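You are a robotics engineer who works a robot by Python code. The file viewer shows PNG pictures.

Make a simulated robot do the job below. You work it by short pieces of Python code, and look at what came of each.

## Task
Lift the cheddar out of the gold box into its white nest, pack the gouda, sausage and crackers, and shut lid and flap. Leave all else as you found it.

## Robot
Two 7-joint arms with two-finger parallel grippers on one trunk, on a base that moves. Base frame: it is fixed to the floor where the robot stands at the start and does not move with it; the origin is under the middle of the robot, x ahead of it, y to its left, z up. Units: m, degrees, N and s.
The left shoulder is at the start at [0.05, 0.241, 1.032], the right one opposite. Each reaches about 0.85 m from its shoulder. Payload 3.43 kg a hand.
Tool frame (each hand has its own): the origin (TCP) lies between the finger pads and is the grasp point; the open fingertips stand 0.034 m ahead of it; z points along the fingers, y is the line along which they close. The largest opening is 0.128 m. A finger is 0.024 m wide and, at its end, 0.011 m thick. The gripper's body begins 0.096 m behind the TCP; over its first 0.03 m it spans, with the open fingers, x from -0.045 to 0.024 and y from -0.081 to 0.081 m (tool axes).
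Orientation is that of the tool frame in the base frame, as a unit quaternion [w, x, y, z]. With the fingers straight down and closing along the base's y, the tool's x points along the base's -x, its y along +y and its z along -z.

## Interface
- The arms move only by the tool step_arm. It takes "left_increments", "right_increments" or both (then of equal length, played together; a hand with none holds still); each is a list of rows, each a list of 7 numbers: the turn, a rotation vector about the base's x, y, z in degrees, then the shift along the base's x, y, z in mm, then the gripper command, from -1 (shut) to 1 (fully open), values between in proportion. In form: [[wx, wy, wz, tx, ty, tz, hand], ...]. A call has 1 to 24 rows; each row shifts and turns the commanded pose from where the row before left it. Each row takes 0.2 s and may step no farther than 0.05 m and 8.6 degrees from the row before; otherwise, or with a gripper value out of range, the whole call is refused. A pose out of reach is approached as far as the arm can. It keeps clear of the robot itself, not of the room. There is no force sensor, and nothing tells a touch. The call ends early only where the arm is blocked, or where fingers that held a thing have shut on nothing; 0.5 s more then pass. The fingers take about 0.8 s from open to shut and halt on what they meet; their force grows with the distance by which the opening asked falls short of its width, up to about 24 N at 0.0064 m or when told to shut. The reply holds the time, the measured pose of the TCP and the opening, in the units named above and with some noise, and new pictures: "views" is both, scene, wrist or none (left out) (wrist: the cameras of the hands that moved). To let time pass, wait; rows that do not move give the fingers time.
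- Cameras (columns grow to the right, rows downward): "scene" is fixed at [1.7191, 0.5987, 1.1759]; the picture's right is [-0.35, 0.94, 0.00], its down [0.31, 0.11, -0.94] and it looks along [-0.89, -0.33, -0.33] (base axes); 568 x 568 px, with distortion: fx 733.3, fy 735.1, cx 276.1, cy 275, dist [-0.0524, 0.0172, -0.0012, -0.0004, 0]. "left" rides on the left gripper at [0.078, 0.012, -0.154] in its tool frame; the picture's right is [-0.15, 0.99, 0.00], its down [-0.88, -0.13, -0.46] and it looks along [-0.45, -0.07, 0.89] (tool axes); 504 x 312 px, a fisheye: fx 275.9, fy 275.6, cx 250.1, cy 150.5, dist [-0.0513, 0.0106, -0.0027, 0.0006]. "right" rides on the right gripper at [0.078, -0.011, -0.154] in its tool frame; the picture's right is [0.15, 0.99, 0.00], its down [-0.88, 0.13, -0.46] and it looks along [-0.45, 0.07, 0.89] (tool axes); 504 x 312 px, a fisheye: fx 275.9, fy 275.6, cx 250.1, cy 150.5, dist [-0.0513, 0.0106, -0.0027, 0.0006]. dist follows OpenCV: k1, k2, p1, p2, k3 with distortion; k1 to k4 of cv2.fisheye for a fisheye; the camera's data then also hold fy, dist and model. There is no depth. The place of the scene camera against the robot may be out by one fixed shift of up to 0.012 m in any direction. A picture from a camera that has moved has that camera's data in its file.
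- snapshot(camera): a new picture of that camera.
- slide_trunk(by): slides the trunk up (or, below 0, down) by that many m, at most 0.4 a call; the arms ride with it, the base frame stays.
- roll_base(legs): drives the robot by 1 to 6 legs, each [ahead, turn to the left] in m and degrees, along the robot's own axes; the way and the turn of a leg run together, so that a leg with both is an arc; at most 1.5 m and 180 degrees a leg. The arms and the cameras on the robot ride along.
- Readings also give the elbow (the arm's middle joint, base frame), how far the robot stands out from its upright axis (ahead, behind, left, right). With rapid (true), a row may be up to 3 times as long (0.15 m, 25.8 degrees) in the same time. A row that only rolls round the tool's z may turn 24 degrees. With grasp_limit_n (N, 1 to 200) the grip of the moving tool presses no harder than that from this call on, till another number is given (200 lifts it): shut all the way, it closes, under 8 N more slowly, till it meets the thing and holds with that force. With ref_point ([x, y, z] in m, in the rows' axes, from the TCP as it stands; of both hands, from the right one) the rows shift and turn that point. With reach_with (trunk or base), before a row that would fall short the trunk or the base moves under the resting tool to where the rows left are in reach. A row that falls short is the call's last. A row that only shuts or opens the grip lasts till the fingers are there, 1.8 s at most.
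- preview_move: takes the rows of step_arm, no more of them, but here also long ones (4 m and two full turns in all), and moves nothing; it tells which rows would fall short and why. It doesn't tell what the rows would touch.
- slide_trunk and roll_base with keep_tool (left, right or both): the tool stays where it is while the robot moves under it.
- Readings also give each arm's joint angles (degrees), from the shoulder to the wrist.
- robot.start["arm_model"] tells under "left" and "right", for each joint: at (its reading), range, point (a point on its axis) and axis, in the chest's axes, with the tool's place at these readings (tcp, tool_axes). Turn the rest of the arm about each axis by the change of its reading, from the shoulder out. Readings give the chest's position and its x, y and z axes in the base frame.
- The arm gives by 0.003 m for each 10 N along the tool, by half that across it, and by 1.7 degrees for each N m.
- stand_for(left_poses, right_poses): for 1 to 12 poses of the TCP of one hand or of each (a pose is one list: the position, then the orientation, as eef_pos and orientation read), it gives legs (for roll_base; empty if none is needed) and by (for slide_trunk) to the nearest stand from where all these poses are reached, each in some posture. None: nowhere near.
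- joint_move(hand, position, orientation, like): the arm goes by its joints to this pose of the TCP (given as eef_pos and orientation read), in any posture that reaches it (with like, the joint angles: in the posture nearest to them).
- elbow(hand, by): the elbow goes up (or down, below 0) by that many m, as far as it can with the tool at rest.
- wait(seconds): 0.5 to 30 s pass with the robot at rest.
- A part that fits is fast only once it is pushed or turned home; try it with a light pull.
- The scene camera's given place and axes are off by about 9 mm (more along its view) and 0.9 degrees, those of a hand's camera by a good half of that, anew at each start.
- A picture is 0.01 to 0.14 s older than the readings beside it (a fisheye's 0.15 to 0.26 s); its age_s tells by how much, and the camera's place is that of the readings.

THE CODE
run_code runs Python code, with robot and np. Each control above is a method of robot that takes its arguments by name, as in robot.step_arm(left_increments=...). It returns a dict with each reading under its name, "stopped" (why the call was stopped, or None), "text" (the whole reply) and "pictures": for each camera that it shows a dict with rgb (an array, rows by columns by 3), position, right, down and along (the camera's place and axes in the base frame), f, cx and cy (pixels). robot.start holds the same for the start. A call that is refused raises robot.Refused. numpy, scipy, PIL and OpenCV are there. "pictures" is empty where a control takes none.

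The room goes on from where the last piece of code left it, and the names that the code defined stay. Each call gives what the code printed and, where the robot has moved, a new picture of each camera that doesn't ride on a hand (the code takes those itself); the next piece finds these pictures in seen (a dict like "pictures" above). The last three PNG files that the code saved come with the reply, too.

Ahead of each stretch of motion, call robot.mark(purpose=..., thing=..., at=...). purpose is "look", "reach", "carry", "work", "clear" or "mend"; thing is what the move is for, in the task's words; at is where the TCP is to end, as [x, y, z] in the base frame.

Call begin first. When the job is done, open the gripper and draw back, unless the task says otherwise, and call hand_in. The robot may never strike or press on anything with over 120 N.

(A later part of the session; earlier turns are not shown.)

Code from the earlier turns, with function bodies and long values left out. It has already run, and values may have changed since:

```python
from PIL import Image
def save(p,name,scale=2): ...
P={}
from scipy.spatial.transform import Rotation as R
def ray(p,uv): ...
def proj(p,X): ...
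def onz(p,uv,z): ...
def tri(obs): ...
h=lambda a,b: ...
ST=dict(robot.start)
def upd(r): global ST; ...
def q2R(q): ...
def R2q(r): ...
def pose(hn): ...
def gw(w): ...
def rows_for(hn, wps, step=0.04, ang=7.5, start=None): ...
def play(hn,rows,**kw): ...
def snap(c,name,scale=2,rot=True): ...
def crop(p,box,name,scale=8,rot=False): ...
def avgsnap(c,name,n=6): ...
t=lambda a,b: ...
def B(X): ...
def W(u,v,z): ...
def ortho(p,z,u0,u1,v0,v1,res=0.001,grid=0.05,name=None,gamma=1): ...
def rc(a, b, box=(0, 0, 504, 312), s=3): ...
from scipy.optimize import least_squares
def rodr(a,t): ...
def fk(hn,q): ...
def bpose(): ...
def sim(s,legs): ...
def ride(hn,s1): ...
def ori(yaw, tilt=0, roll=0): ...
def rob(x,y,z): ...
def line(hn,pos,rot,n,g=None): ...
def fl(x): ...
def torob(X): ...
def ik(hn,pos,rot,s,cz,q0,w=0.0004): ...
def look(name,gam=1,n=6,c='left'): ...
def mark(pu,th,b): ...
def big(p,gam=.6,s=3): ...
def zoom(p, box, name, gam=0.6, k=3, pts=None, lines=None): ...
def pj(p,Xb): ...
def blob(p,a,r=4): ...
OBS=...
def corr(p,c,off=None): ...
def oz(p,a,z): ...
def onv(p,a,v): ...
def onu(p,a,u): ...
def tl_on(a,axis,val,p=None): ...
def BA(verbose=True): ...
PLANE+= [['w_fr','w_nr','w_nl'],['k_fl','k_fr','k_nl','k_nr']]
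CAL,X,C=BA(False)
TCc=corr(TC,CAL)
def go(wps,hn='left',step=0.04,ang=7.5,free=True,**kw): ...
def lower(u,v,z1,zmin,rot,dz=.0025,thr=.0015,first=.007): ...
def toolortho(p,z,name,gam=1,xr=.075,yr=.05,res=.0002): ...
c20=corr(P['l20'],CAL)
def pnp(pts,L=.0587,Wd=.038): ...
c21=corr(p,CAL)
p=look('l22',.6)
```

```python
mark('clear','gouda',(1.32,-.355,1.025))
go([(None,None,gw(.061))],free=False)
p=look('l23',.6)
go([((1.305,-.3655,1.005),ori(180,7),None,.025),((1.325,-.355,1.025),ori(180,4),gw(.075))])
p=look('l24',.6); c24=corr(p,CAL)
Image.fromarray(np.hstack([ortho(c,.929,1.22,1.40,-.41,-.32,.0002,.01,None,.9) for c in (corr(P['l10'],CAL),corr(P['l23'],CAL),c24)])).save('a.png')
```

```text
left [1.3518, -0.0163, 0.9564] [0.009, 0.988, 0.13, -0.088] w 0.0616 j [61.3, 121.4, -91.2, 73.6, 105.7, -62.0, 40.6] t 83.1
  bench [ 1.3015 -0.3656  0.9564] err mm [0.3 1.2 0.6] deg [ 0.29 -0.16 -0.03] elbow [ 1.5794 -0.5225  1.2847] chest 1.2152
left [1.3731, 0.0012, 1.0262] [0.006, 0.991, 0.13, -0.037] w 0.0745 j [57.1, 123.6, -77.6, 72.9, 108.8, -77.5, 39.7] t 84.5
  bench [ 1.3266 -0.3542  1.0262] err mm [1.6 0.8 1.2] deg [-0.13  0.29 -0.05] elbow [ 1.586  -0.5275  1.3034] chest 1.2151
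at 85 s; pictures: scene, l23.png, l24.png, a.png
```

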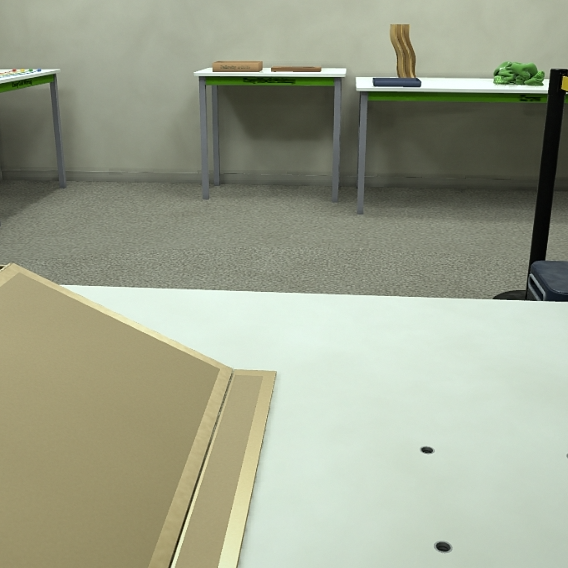

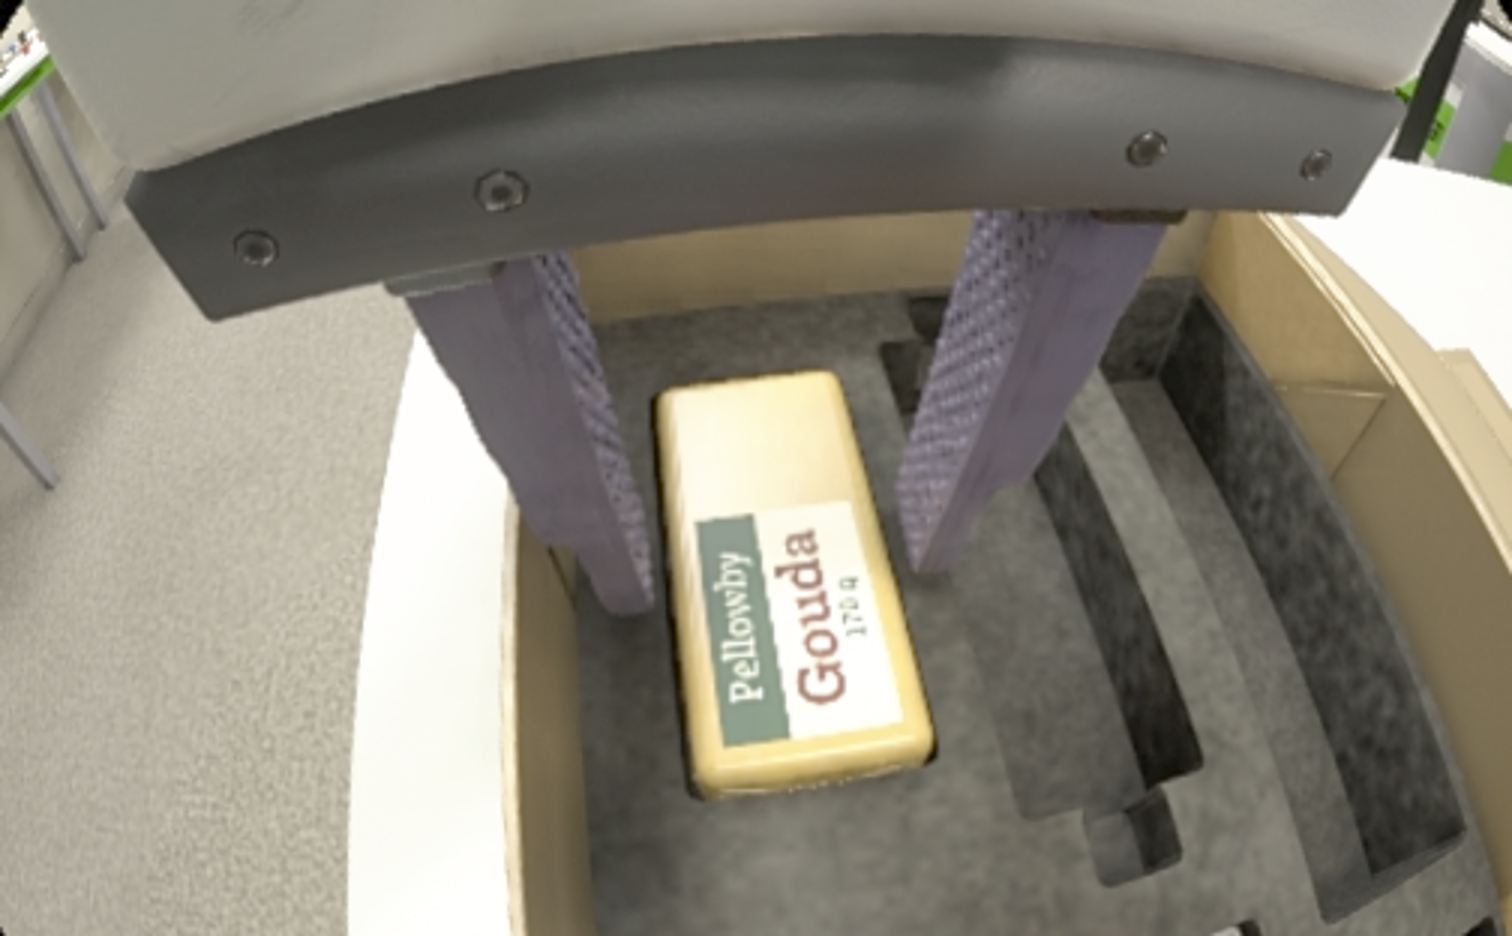

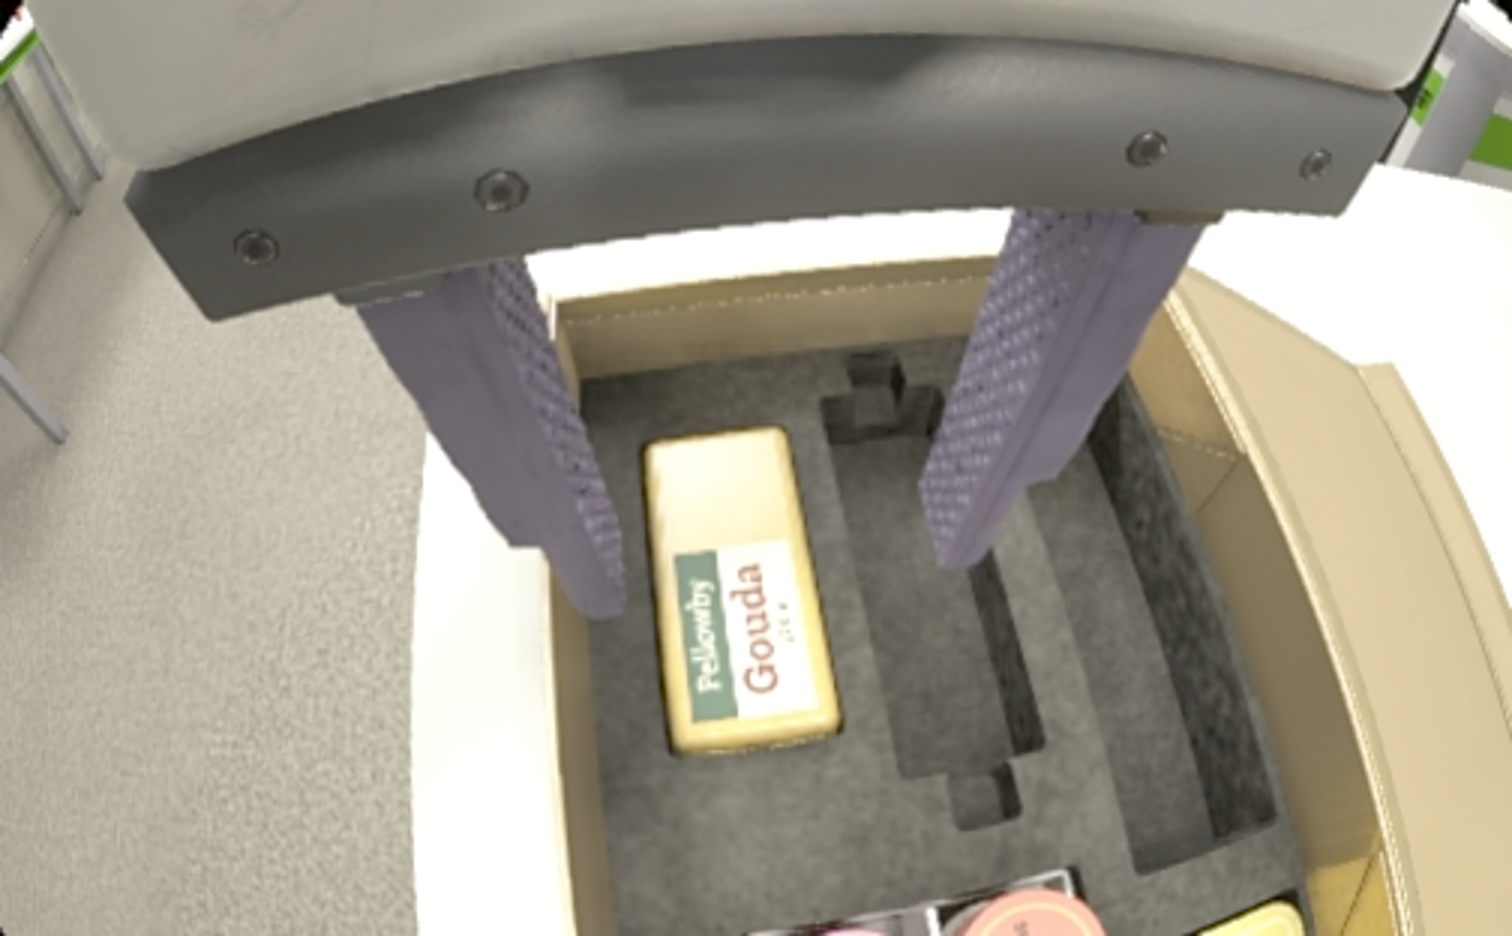

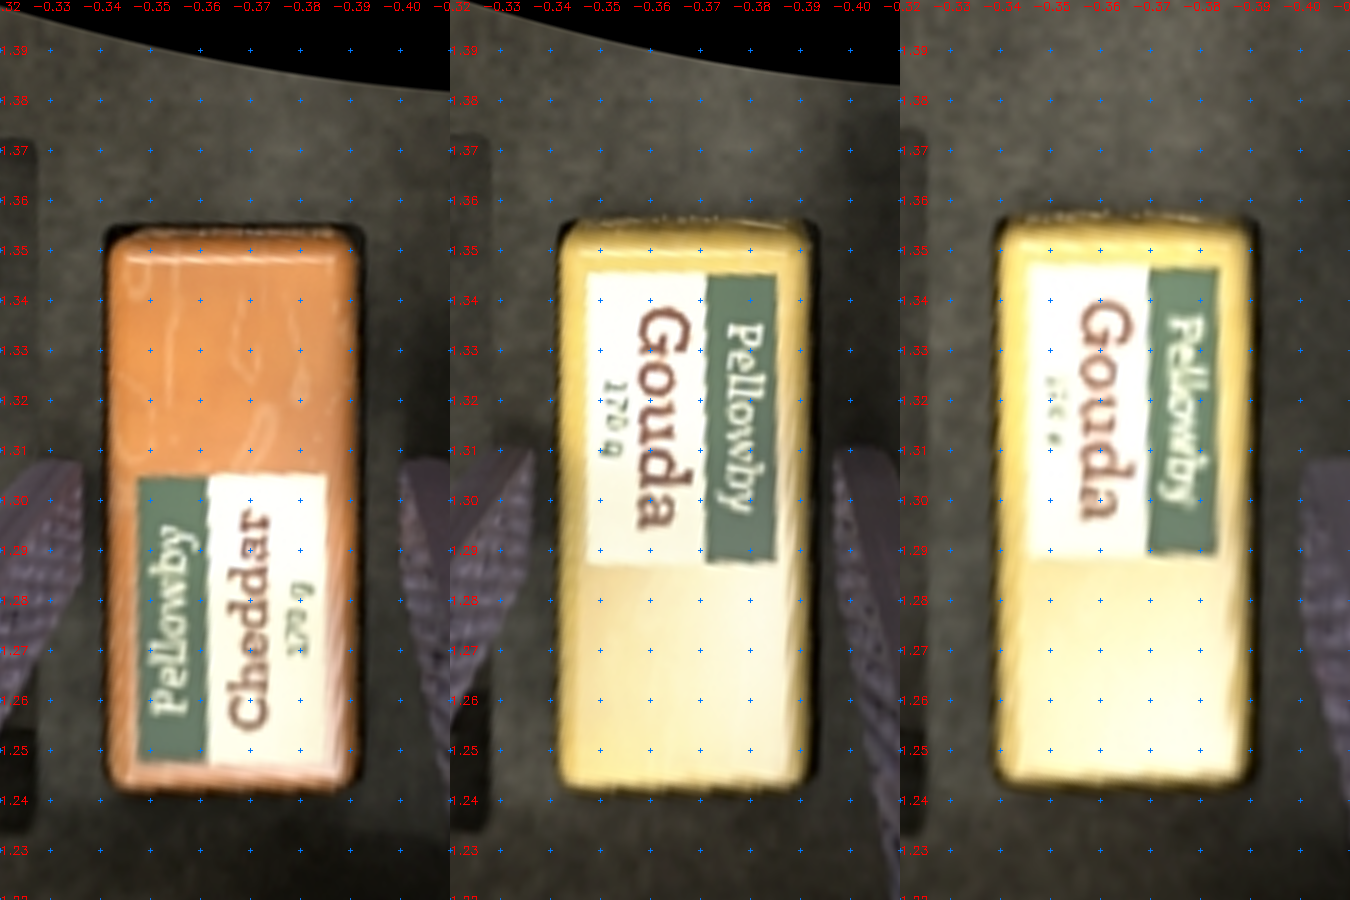

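```python
mark('reach','sausage',(1.667,-.177,.92))
go([((1.60,-.20,1.03),ori(180,0),gw(.056)),((1.668,-.177,1.0),ori(180,0),None,.03)])
p=look('l25',1.0); c25=corr(p,CAL)
Image.fromarray(np.hstack([ortho(c,.89,1.56,1.78,-.23,-.11,.0002,.01,None,.9) for c in (C['l5'],c25)])).save('a.png')
```

```text
left [1.6568, 0.2619, 0.999] [0.001, 0.991, 0.132, -0.001] w 0.0566 j [42.0, 109.4, -46.4, 130.6, 99.2, -78.9, 116.0] t 87.2
  bench [ 1.6681 -0.1758  0.999 ] err mm [ 0.1  1.2 -1. ] deg [-0.1   0.13  0.17] elbow [ 1.5552 -0.4501  1.2906] chest 1.215
at 87 s; pictures: scene, l25.png, a.png
```

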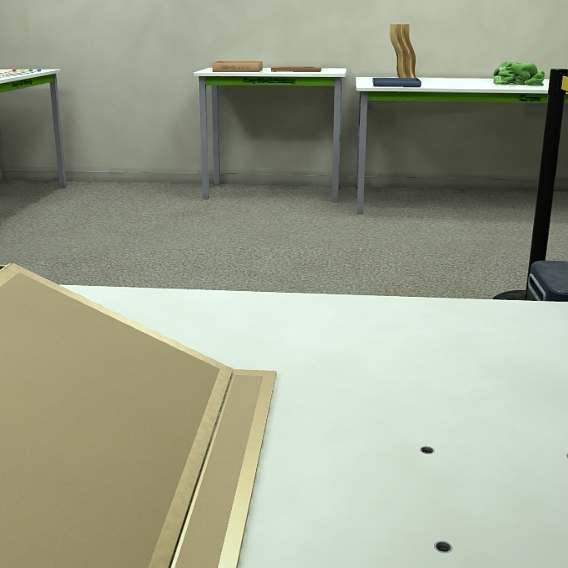

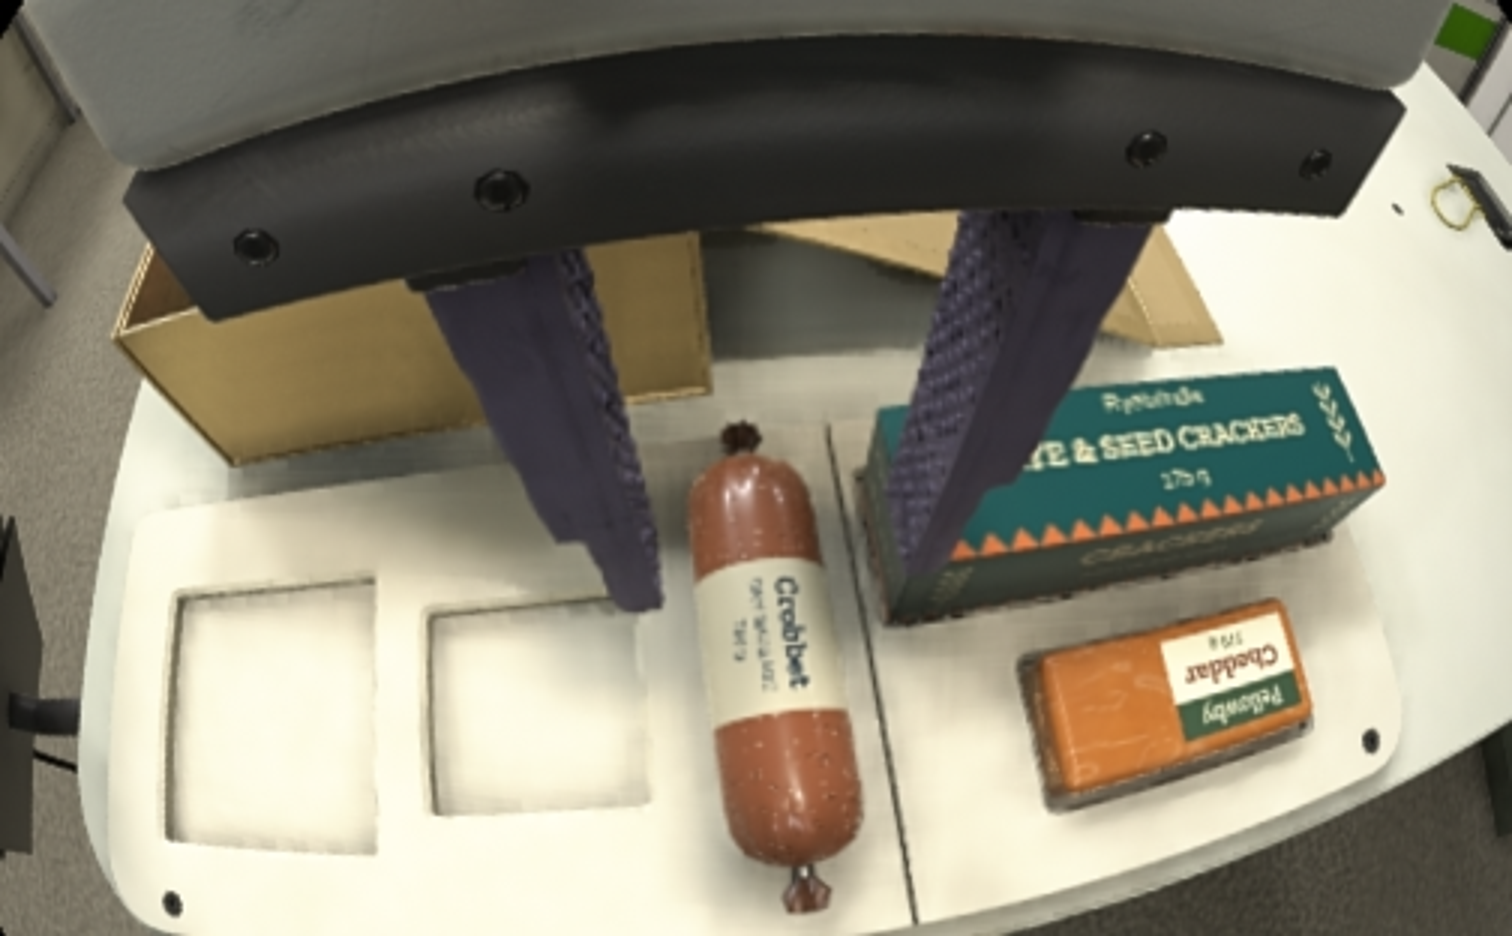

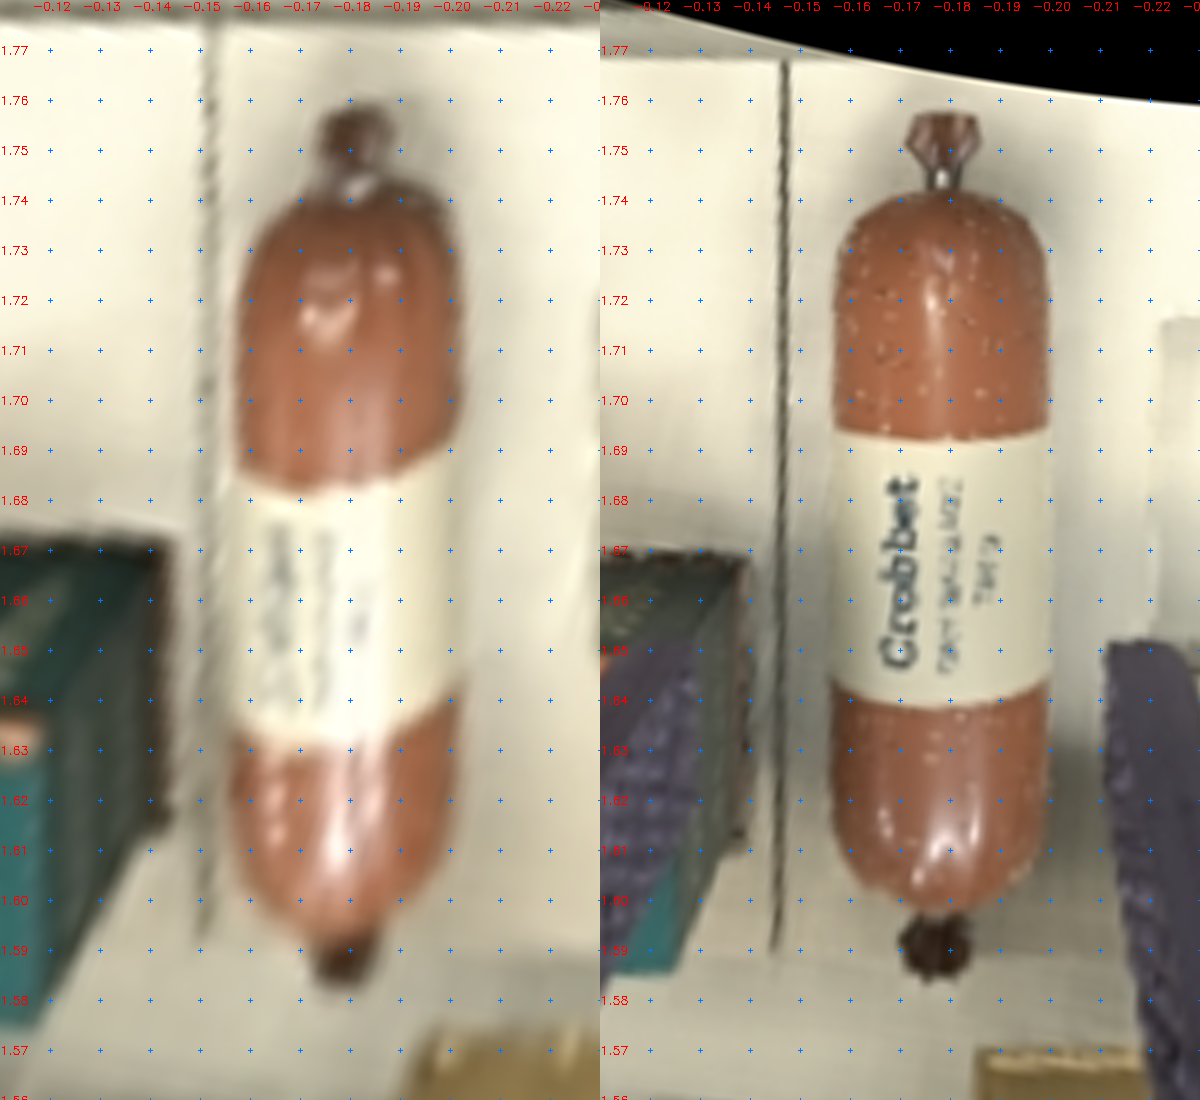

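```python
OBS['l25']=dict(screw=blob(P['l25'],(1370,741),6),screw2=blob(P['l25'],(172,903),6),k_fl=(1335,366),k_fr=(1387,481),k_nl=(879,408),flap_n=(1223,343),h4=blob(P['l25'],(1398,208)),j1=(172,590),j2=(376,570),j3=(378,855),j4=(165,840),t1=(423,606),t3=(651,804),t4=(433,815),rimc=(113,336),w_nl=(1015,659),w_nr=(1049,813))
OBS['l5'].update(screw2=blob(P['l5'],(593,834),5),j1=(582,657),j2=(738,643),j3=(755,782),j4=(586,798),t1=(772,657),t3=(912,738),t4=(789,754),rimc=(581,493))
OBS['l16']=dict(screw=blob(P['l16'],(929,461),6),k_fl=(553,339),k_fr=(696,350),k_nl=(424,896),k_nr=(602,934),flap_f=(38,390),w_fr=(894,524),w_nr=(870,842),w_nl=(705,827))
OBS['l14']=dict(screw=blob(P['l14'],(868,300),7),flap_n=(303,386))
PLANE[2]+=['j1','j2','j3','j4','t1','t3','t4']
CAL2,X2,C2=BA(False)
for k in ['k_fl','k_fr','k_nl','k_nr','screw','screw2','j1','w_nr','rimc','hinge_n','hinge_f','flap_n','flap_f','fold_f','c_nl','c_nr']: print(k,X2[k])
Image.fromarray(np.hstack([ortho(c,z,1.62,1.72,-.205,-.15,.0002,.01,None,1.3) for z in (.908,.916) for c in (C2['l5'],C2['l25'])])).save('a.png')
```

```text
l8 rms 0.33 worst n_fl 1.1 off [-0.5 -1.1  0.1] [ 0.   -0.01  0.1 ]
l9 rms 0.24 worst jar 0.5 off [0.9 1.4 0.3] [ 0.03 -0.03 -0.07]
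l7 rms 0.36 worst flap_f 1.2 off [-0.1  1.   0.2] [ 0.07  0.06 -0.09]
l5 rms 0.39 worst w_nl 1.6 off [-0.8  0.5  0.9] [0.02 0.09 0.04]
l4 rms 0.23 worst flap_n 0.7 off [1.2 3.3 0.2] [0.02 0.01 0.02]
l2 rms 0.53 worst flap_f 1.2 off [-15.1  -5.8  -0.6] [-0.03  0.12  0.57]
l10 rms 0.29 worst c_nr 0.5 off [-0.2 -0.6  0.2] [-0.01  0.    0.02]
l13 rms 0.49 worst w_fr 1.1 off [0.4 0.4 0. ] [-0.   -0.02  0.07]
l12 rms 0.3 worst flap_f 0.6 off [ 0.4  0.2 -1.7] [-0.06 -0.06 -0.01]
l25 rms 0.2 worst w_nr 0.5 off [-0.3 -0.9  0.9] [0.   0.   0.02]
l16 rms 0.63 worst w_fr 1.9 off [-0.6  0.4 -0.6] [ 0.    0.1  -0.23]
l14 rms 0.33 worst flap_n 0.5 off [ 0.  -0.8  0.1] [-0.02 -0.02  0.03]
cam rot [-0.0218  0.0102 -0.0924] shift [4.3478 0.2969 3.7414] ft [-0.4537  0.6158 -0.7896]
k_fl [1.6051 0.0733 0.9234]
k_fr [1.661  0.0729 0.9235]
k_nl [ 1.6038 -0.1338  0.9234]
k_nr [ 1.6603 -0.1333  0.9232]
screw [1.7568 0.0623 0.8743]
screw2 [ 1.7545 -0.4303  0.8742]
j1 [ 1.6164 -0.436   0.8731]
w_nr [ 1.7417 -0.092   0.873 ]
rimc [ 1.5496 -0.4177  0.9669]
hinge_n [ 1.5483 -0.1867  0.9652]
hinge_f [ 1.1971 -0.1845  0.9628]
flap_n [1.5487 0.0707 0.8611]
flap_f [1.1982 0.0674 0.8616]
fold_f [1.1987 0.0298 0.8627]
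c_nl [ 1.4228 -0.2552  0.9201]
c_nr [ 1.4219 -0.1953  0.92  ]
at 87 s; pictures: a.png
```

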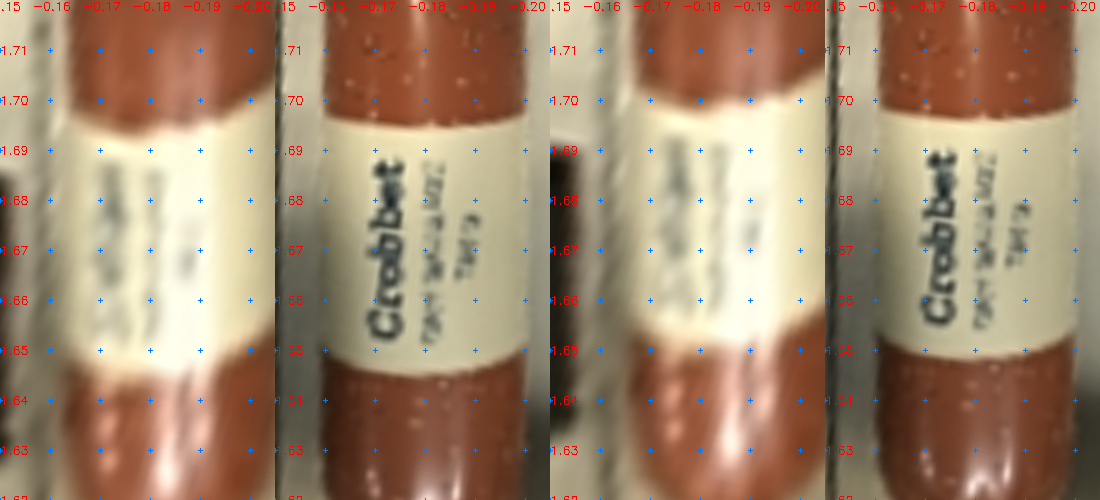

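```python
go([((1.670,-.1788,.965),ori(179.7,0),None,.02),((1.670,-.1788,.9168),None,None,.017)])
go([(None,None,-1)],free=False)
assert .039<ST['left_grip_width']<.046
p=look('l26',1.0)
mark('carry','sausage',(1.299,-.300,.955))
go([((1.670,-.1788,.94),None,None,.012),((1.665,-.182,1.035),ori(180,0),None,.033)])
p=look('l27',1.0)
Image.fromarray(np.hstack([toolortho(P[k],.029,None,.8,.1,.04) for k in ('l26','l27')])).save('a.png')
```

```text
left [1.6591, 0.2597, 0.9173] [0.001, 0.992, 0.129, 0.0] w 0.0566 j [34.9, 104.5, -56.0, 129.9, 86.4, -67.1, 119.5] t 88.6
  bench [ 1.6698 -0.1786  0.9173] err mm [-0.2  0.2  0.5] deg [-0.11  0.02  0.12] elbow [ 1.5497 -0.4219  1.2694] chest 1.215
left [1.6592, 0.2595, 0.9175] [0.001, 0.992, 0.129, 0.0] w 0.0448 j [34.9, 104.6, -56.0, 129.9, 86.4, -67.1, 119.5] t 89.7
  bench [ 1.6698 -0.1788  0.9175] err mm [-0.1 -0.1  0.5] deg [-0.07  0.01  0.08] elbow [ 1.5497 -0.4219  1.2694] chest 1.2149
left [1.6534, 0.2548, 1.0348] [0.0, 0.991, 0.133, 0.0] w 0.0448 j [45.0, 112.4, -42.7, 130.1, 104.9, -83.4, 113.5] t 91.9
  bench [ 1.663  -0.1818  1.0348] err mm [-2.   0.2 -0.2] deg [-0.    0.    0.29] elbow [ 1.5621 -0.4648  1.2995] chest 1.2152
at 92 s; pictures: scene, l26.png, l27.png, a.png
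```

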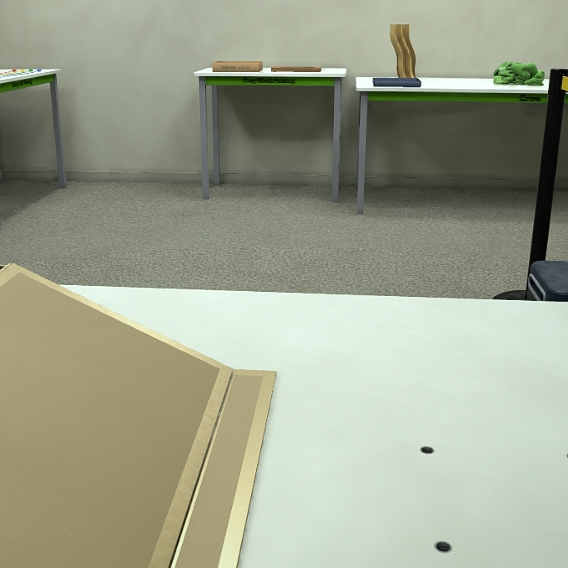

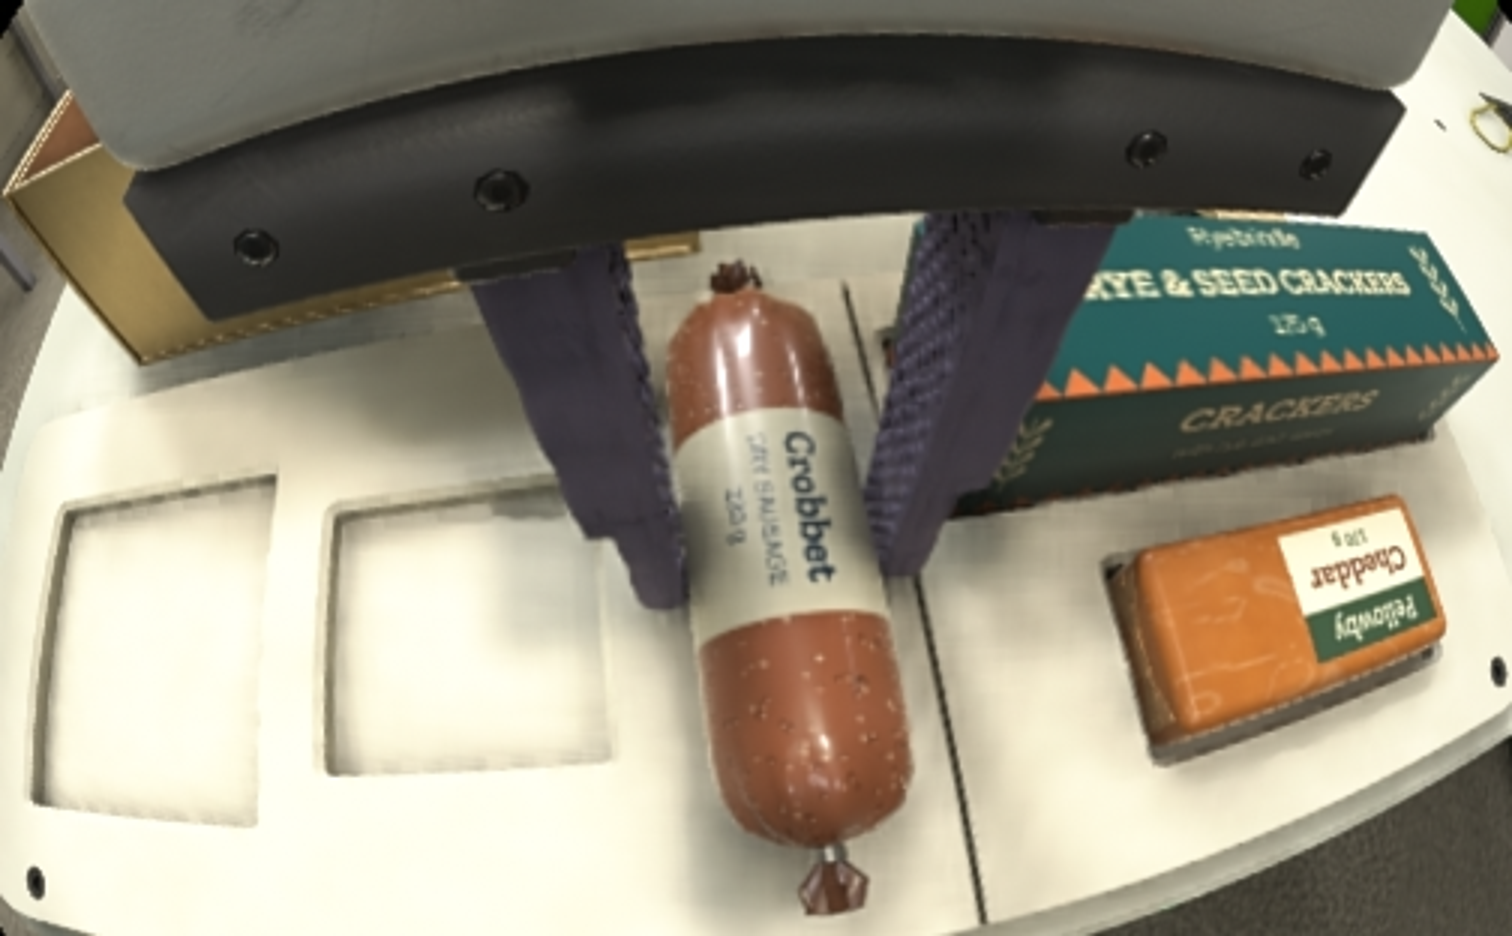

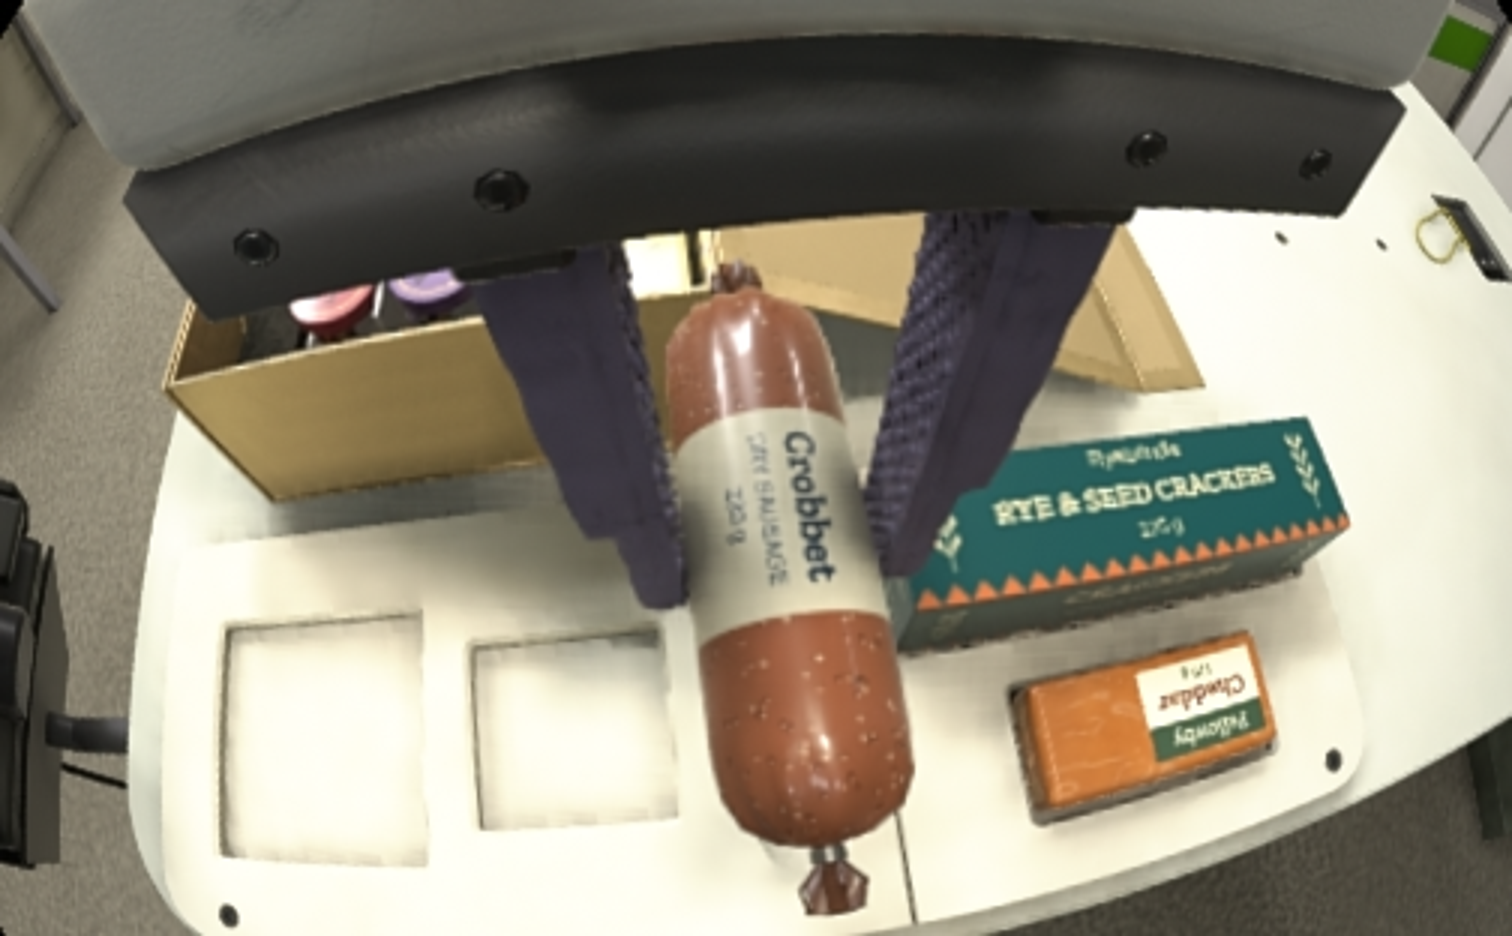

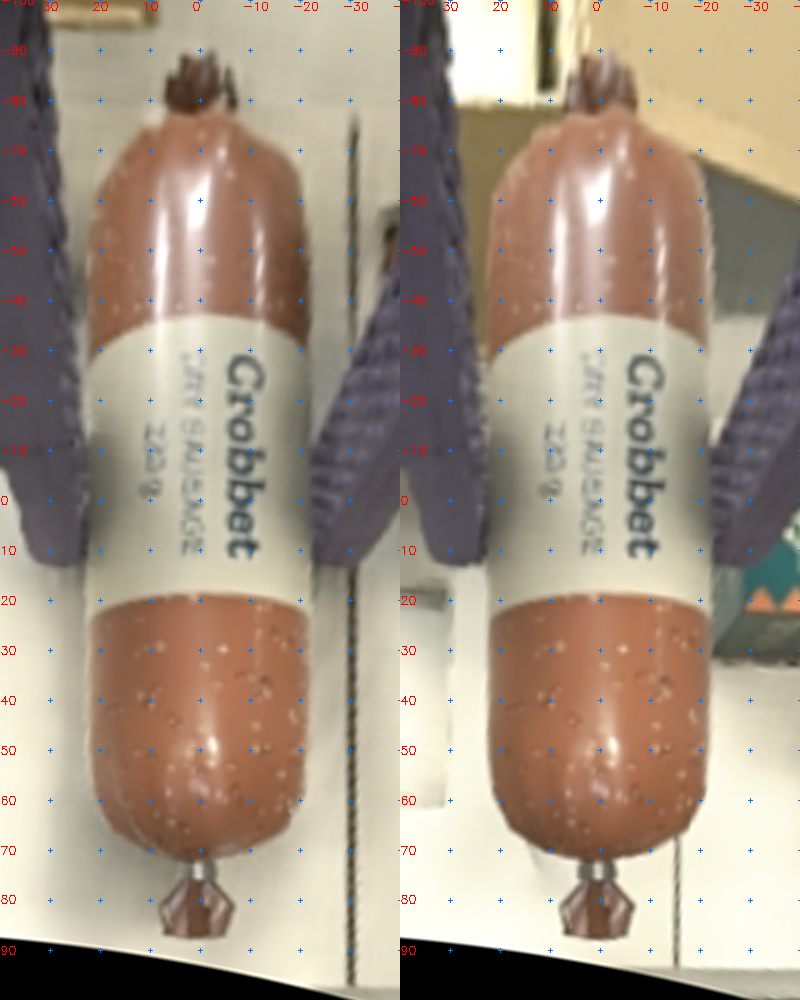

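```python
go([((1.32,-.293,1.035),ori(180,0),None),((1.2985,-.3003,1.015),None,None,.02),((1.2985,-.3003,.977),None,None,.015)])
p=look('l28',.6); c28=corr(p,CAL)
Image.fromarray(np.hstack([ortho(c,.9203,1.19,1.41,-.36,-.24,.0002,.01,None,.5) for c in (c24,c28)])).save('a.png')
```

```text
left [1.3335, 0.0463, 0.9775] [0.0, 0.991, 0.133, 0.0] w 0.0448 j [52.0, 107.4, -75.6, 53.7, 112.1, -78.9, 35.4] t 95.9
  bench [ 1.3    -0.3004  0.9775] err mm [ 1.5 -0.1  0.5] deg [0.   0.   0.29] elbow [ 1.5565 -0.4568  1.2647] chest 1.2136
at 96 s; pictures: scene, l28.png, a.png
```

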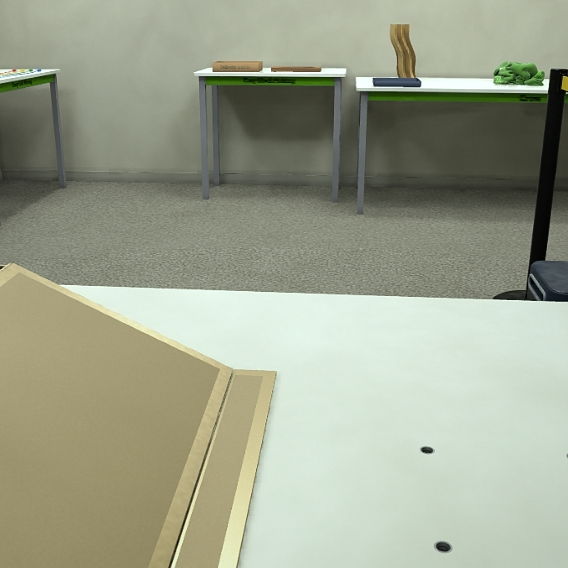

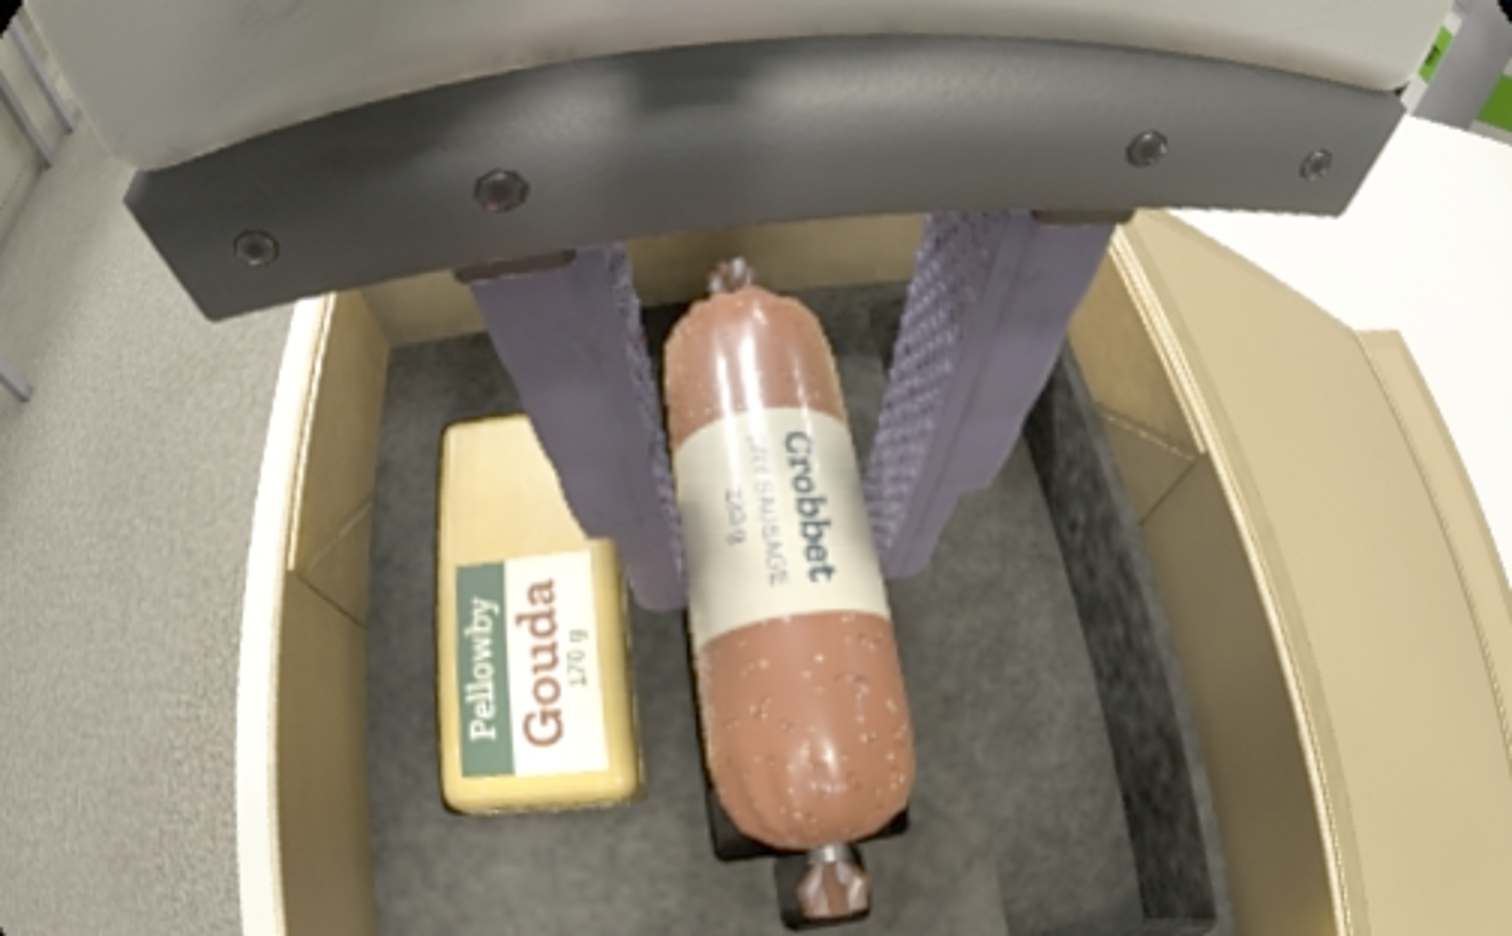

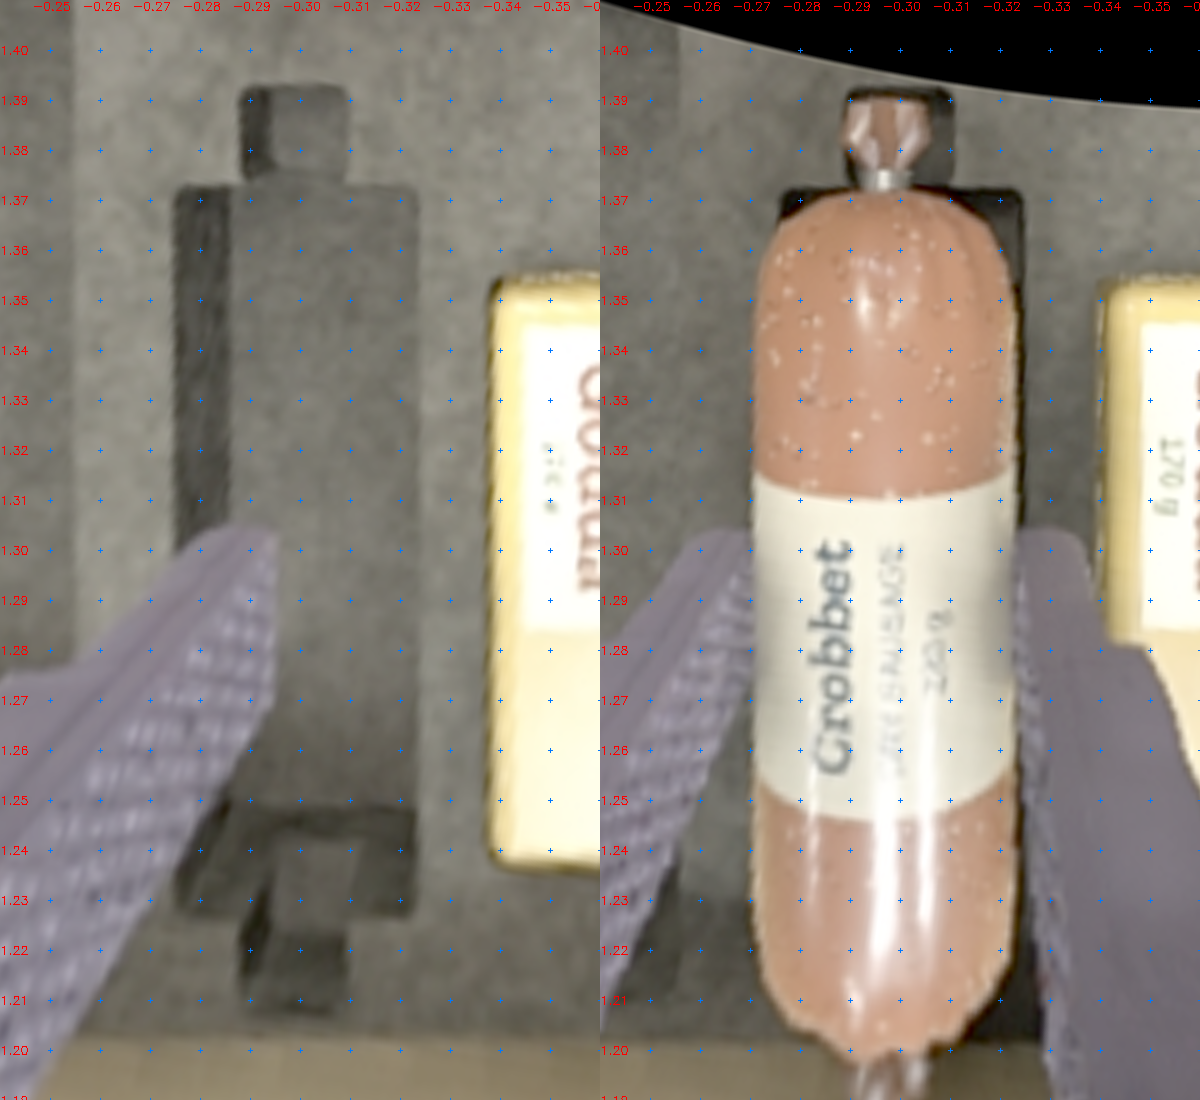

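```python
go([((1.298,-.3003,.972),ori(180,0),None,.01),((1.298,-.3003,.9548),None,None,.006)],free=False)
p=look('l29',.6); c29=corr(p,CAL)
ortho(c29,.9203,1.19,1.41,-.36,-.24,.0002,.01,'a.png',.5);
```

```text
left [1.3322, 0.047, 0.9548] [0.0, 0.992, 0.128, 0.0] w 0.0448 j [52.6, 105.8, -79.8, 52.7, 114.0, -75.8, 34.1] t 97.2
  bench [ 1.299  -0.2994  0.9548] err mm [1.  0.9 0. ] deg [-0.  -0.  -0.3] elbow [ 1.553  -0.4501  1.2566] chest 1.2136
at 97 s; pictures: scene, l29.png, a.png
```

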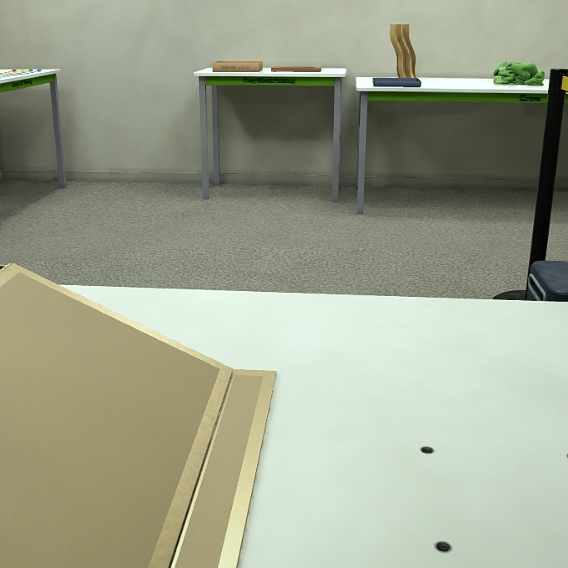

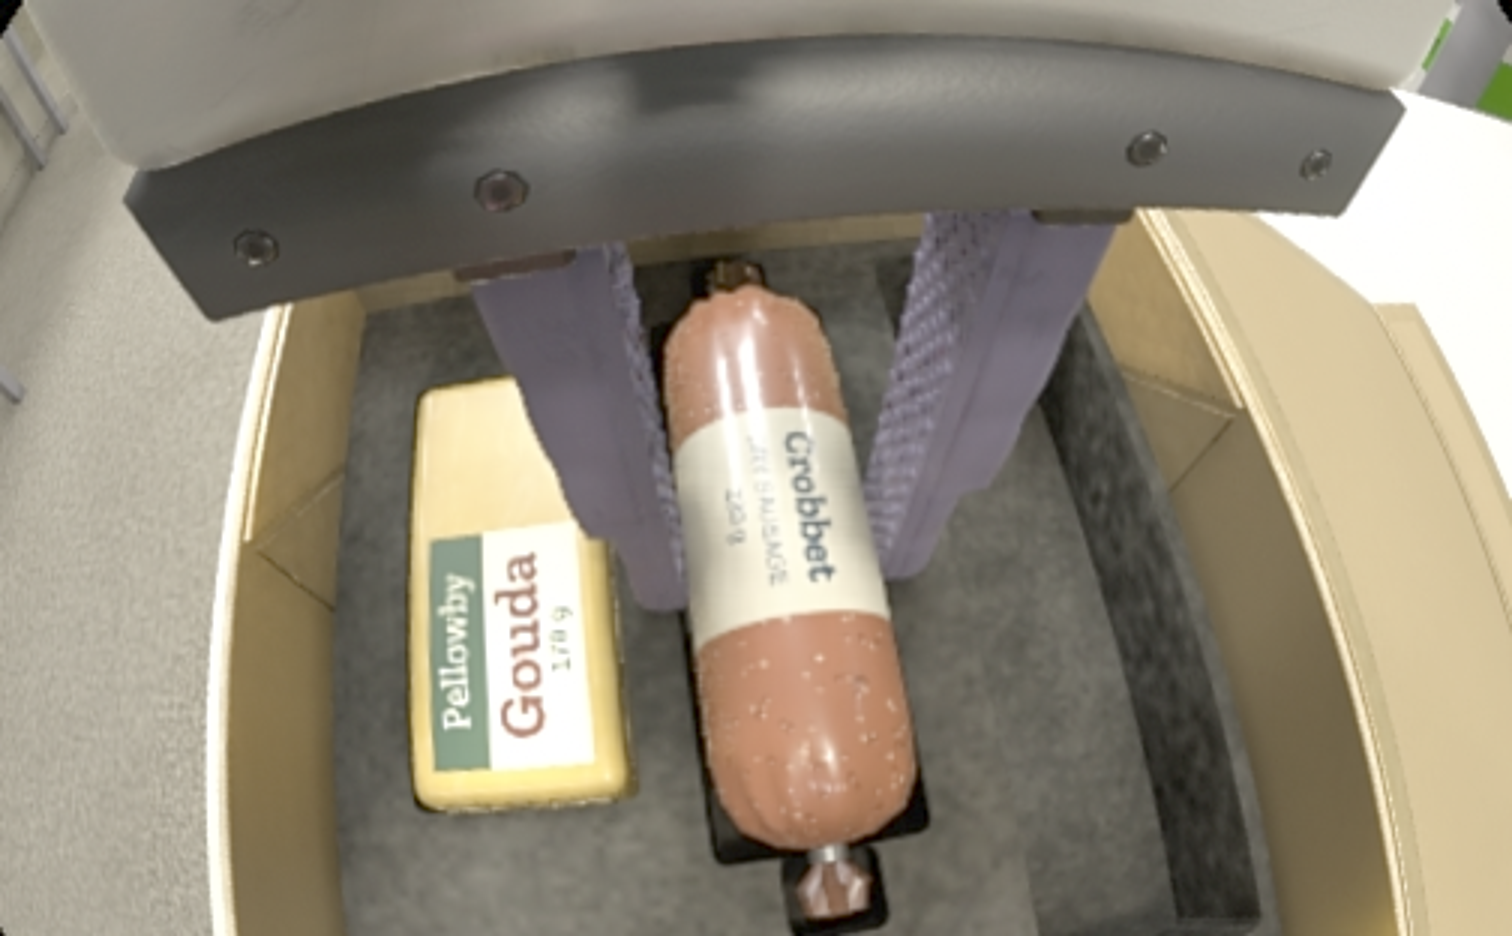

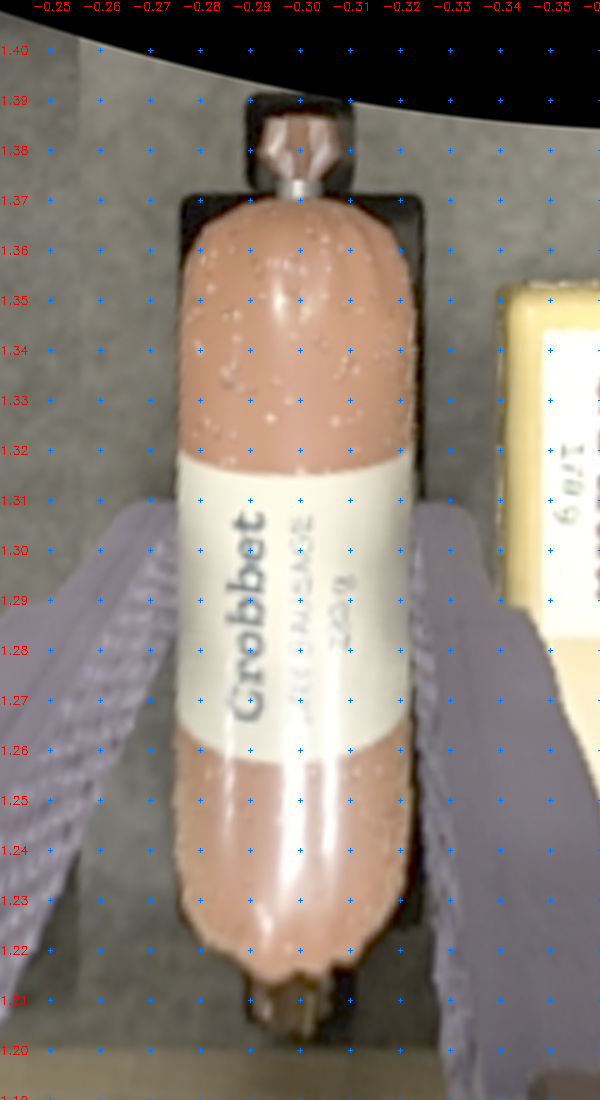

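```python
mark('clear','sausage',(1.33,-.285,1.025))
go([(None,None,gw(.052))],free=False)
p=look('l30',.6)
go([((1.298,-.3003,1.0),None,None,.023),((1.33,-.285,1.025),ori(175,0),gw(.08))])
p=look('l31',.6); c31=corr(p,CAL)
Image.fromarray(np.hstack([ortho(c,.91,1.19,1.41,-.35,-.25,.0002,.01,None,.5) for c in (corr(P['l30'],CAL),c31)])).save('a.png')
```

```text
left [1.332, 0.047, 0.9551] [0.0, 0.992, 0.128, 0.0] w 0.0519 j [52.6, 105.7, -79.7, 52.5, 114.0, -75.9, 34.0] t 97.9
  bench [ 1.2988 -0.2993  0.9551] err mm [0.8 1.  0.3] deg [-0.  -0.  -0.3] elbow [ 1.5511 -0.4482  1.2568] chest 1.2136
left [1.3576, 0.0693, 1.0275] [0.0, 0.996, 0.086, 0.001] w 0.0799 j [51.0, 112.4, -66.4, 63.4, 108.4, -84.9, 37.7] t 99.3
  bench [ 1.3293 -0.2844  1.0275] err mm [-0.7  0.6  2.5] deg [-0.02 -0.11 -0.13] elbow [ 1.5615 -0.4736  1.2844] chest 1.2135
at 99 s; pictures: scene, l30.png, l31.png, a.png
```

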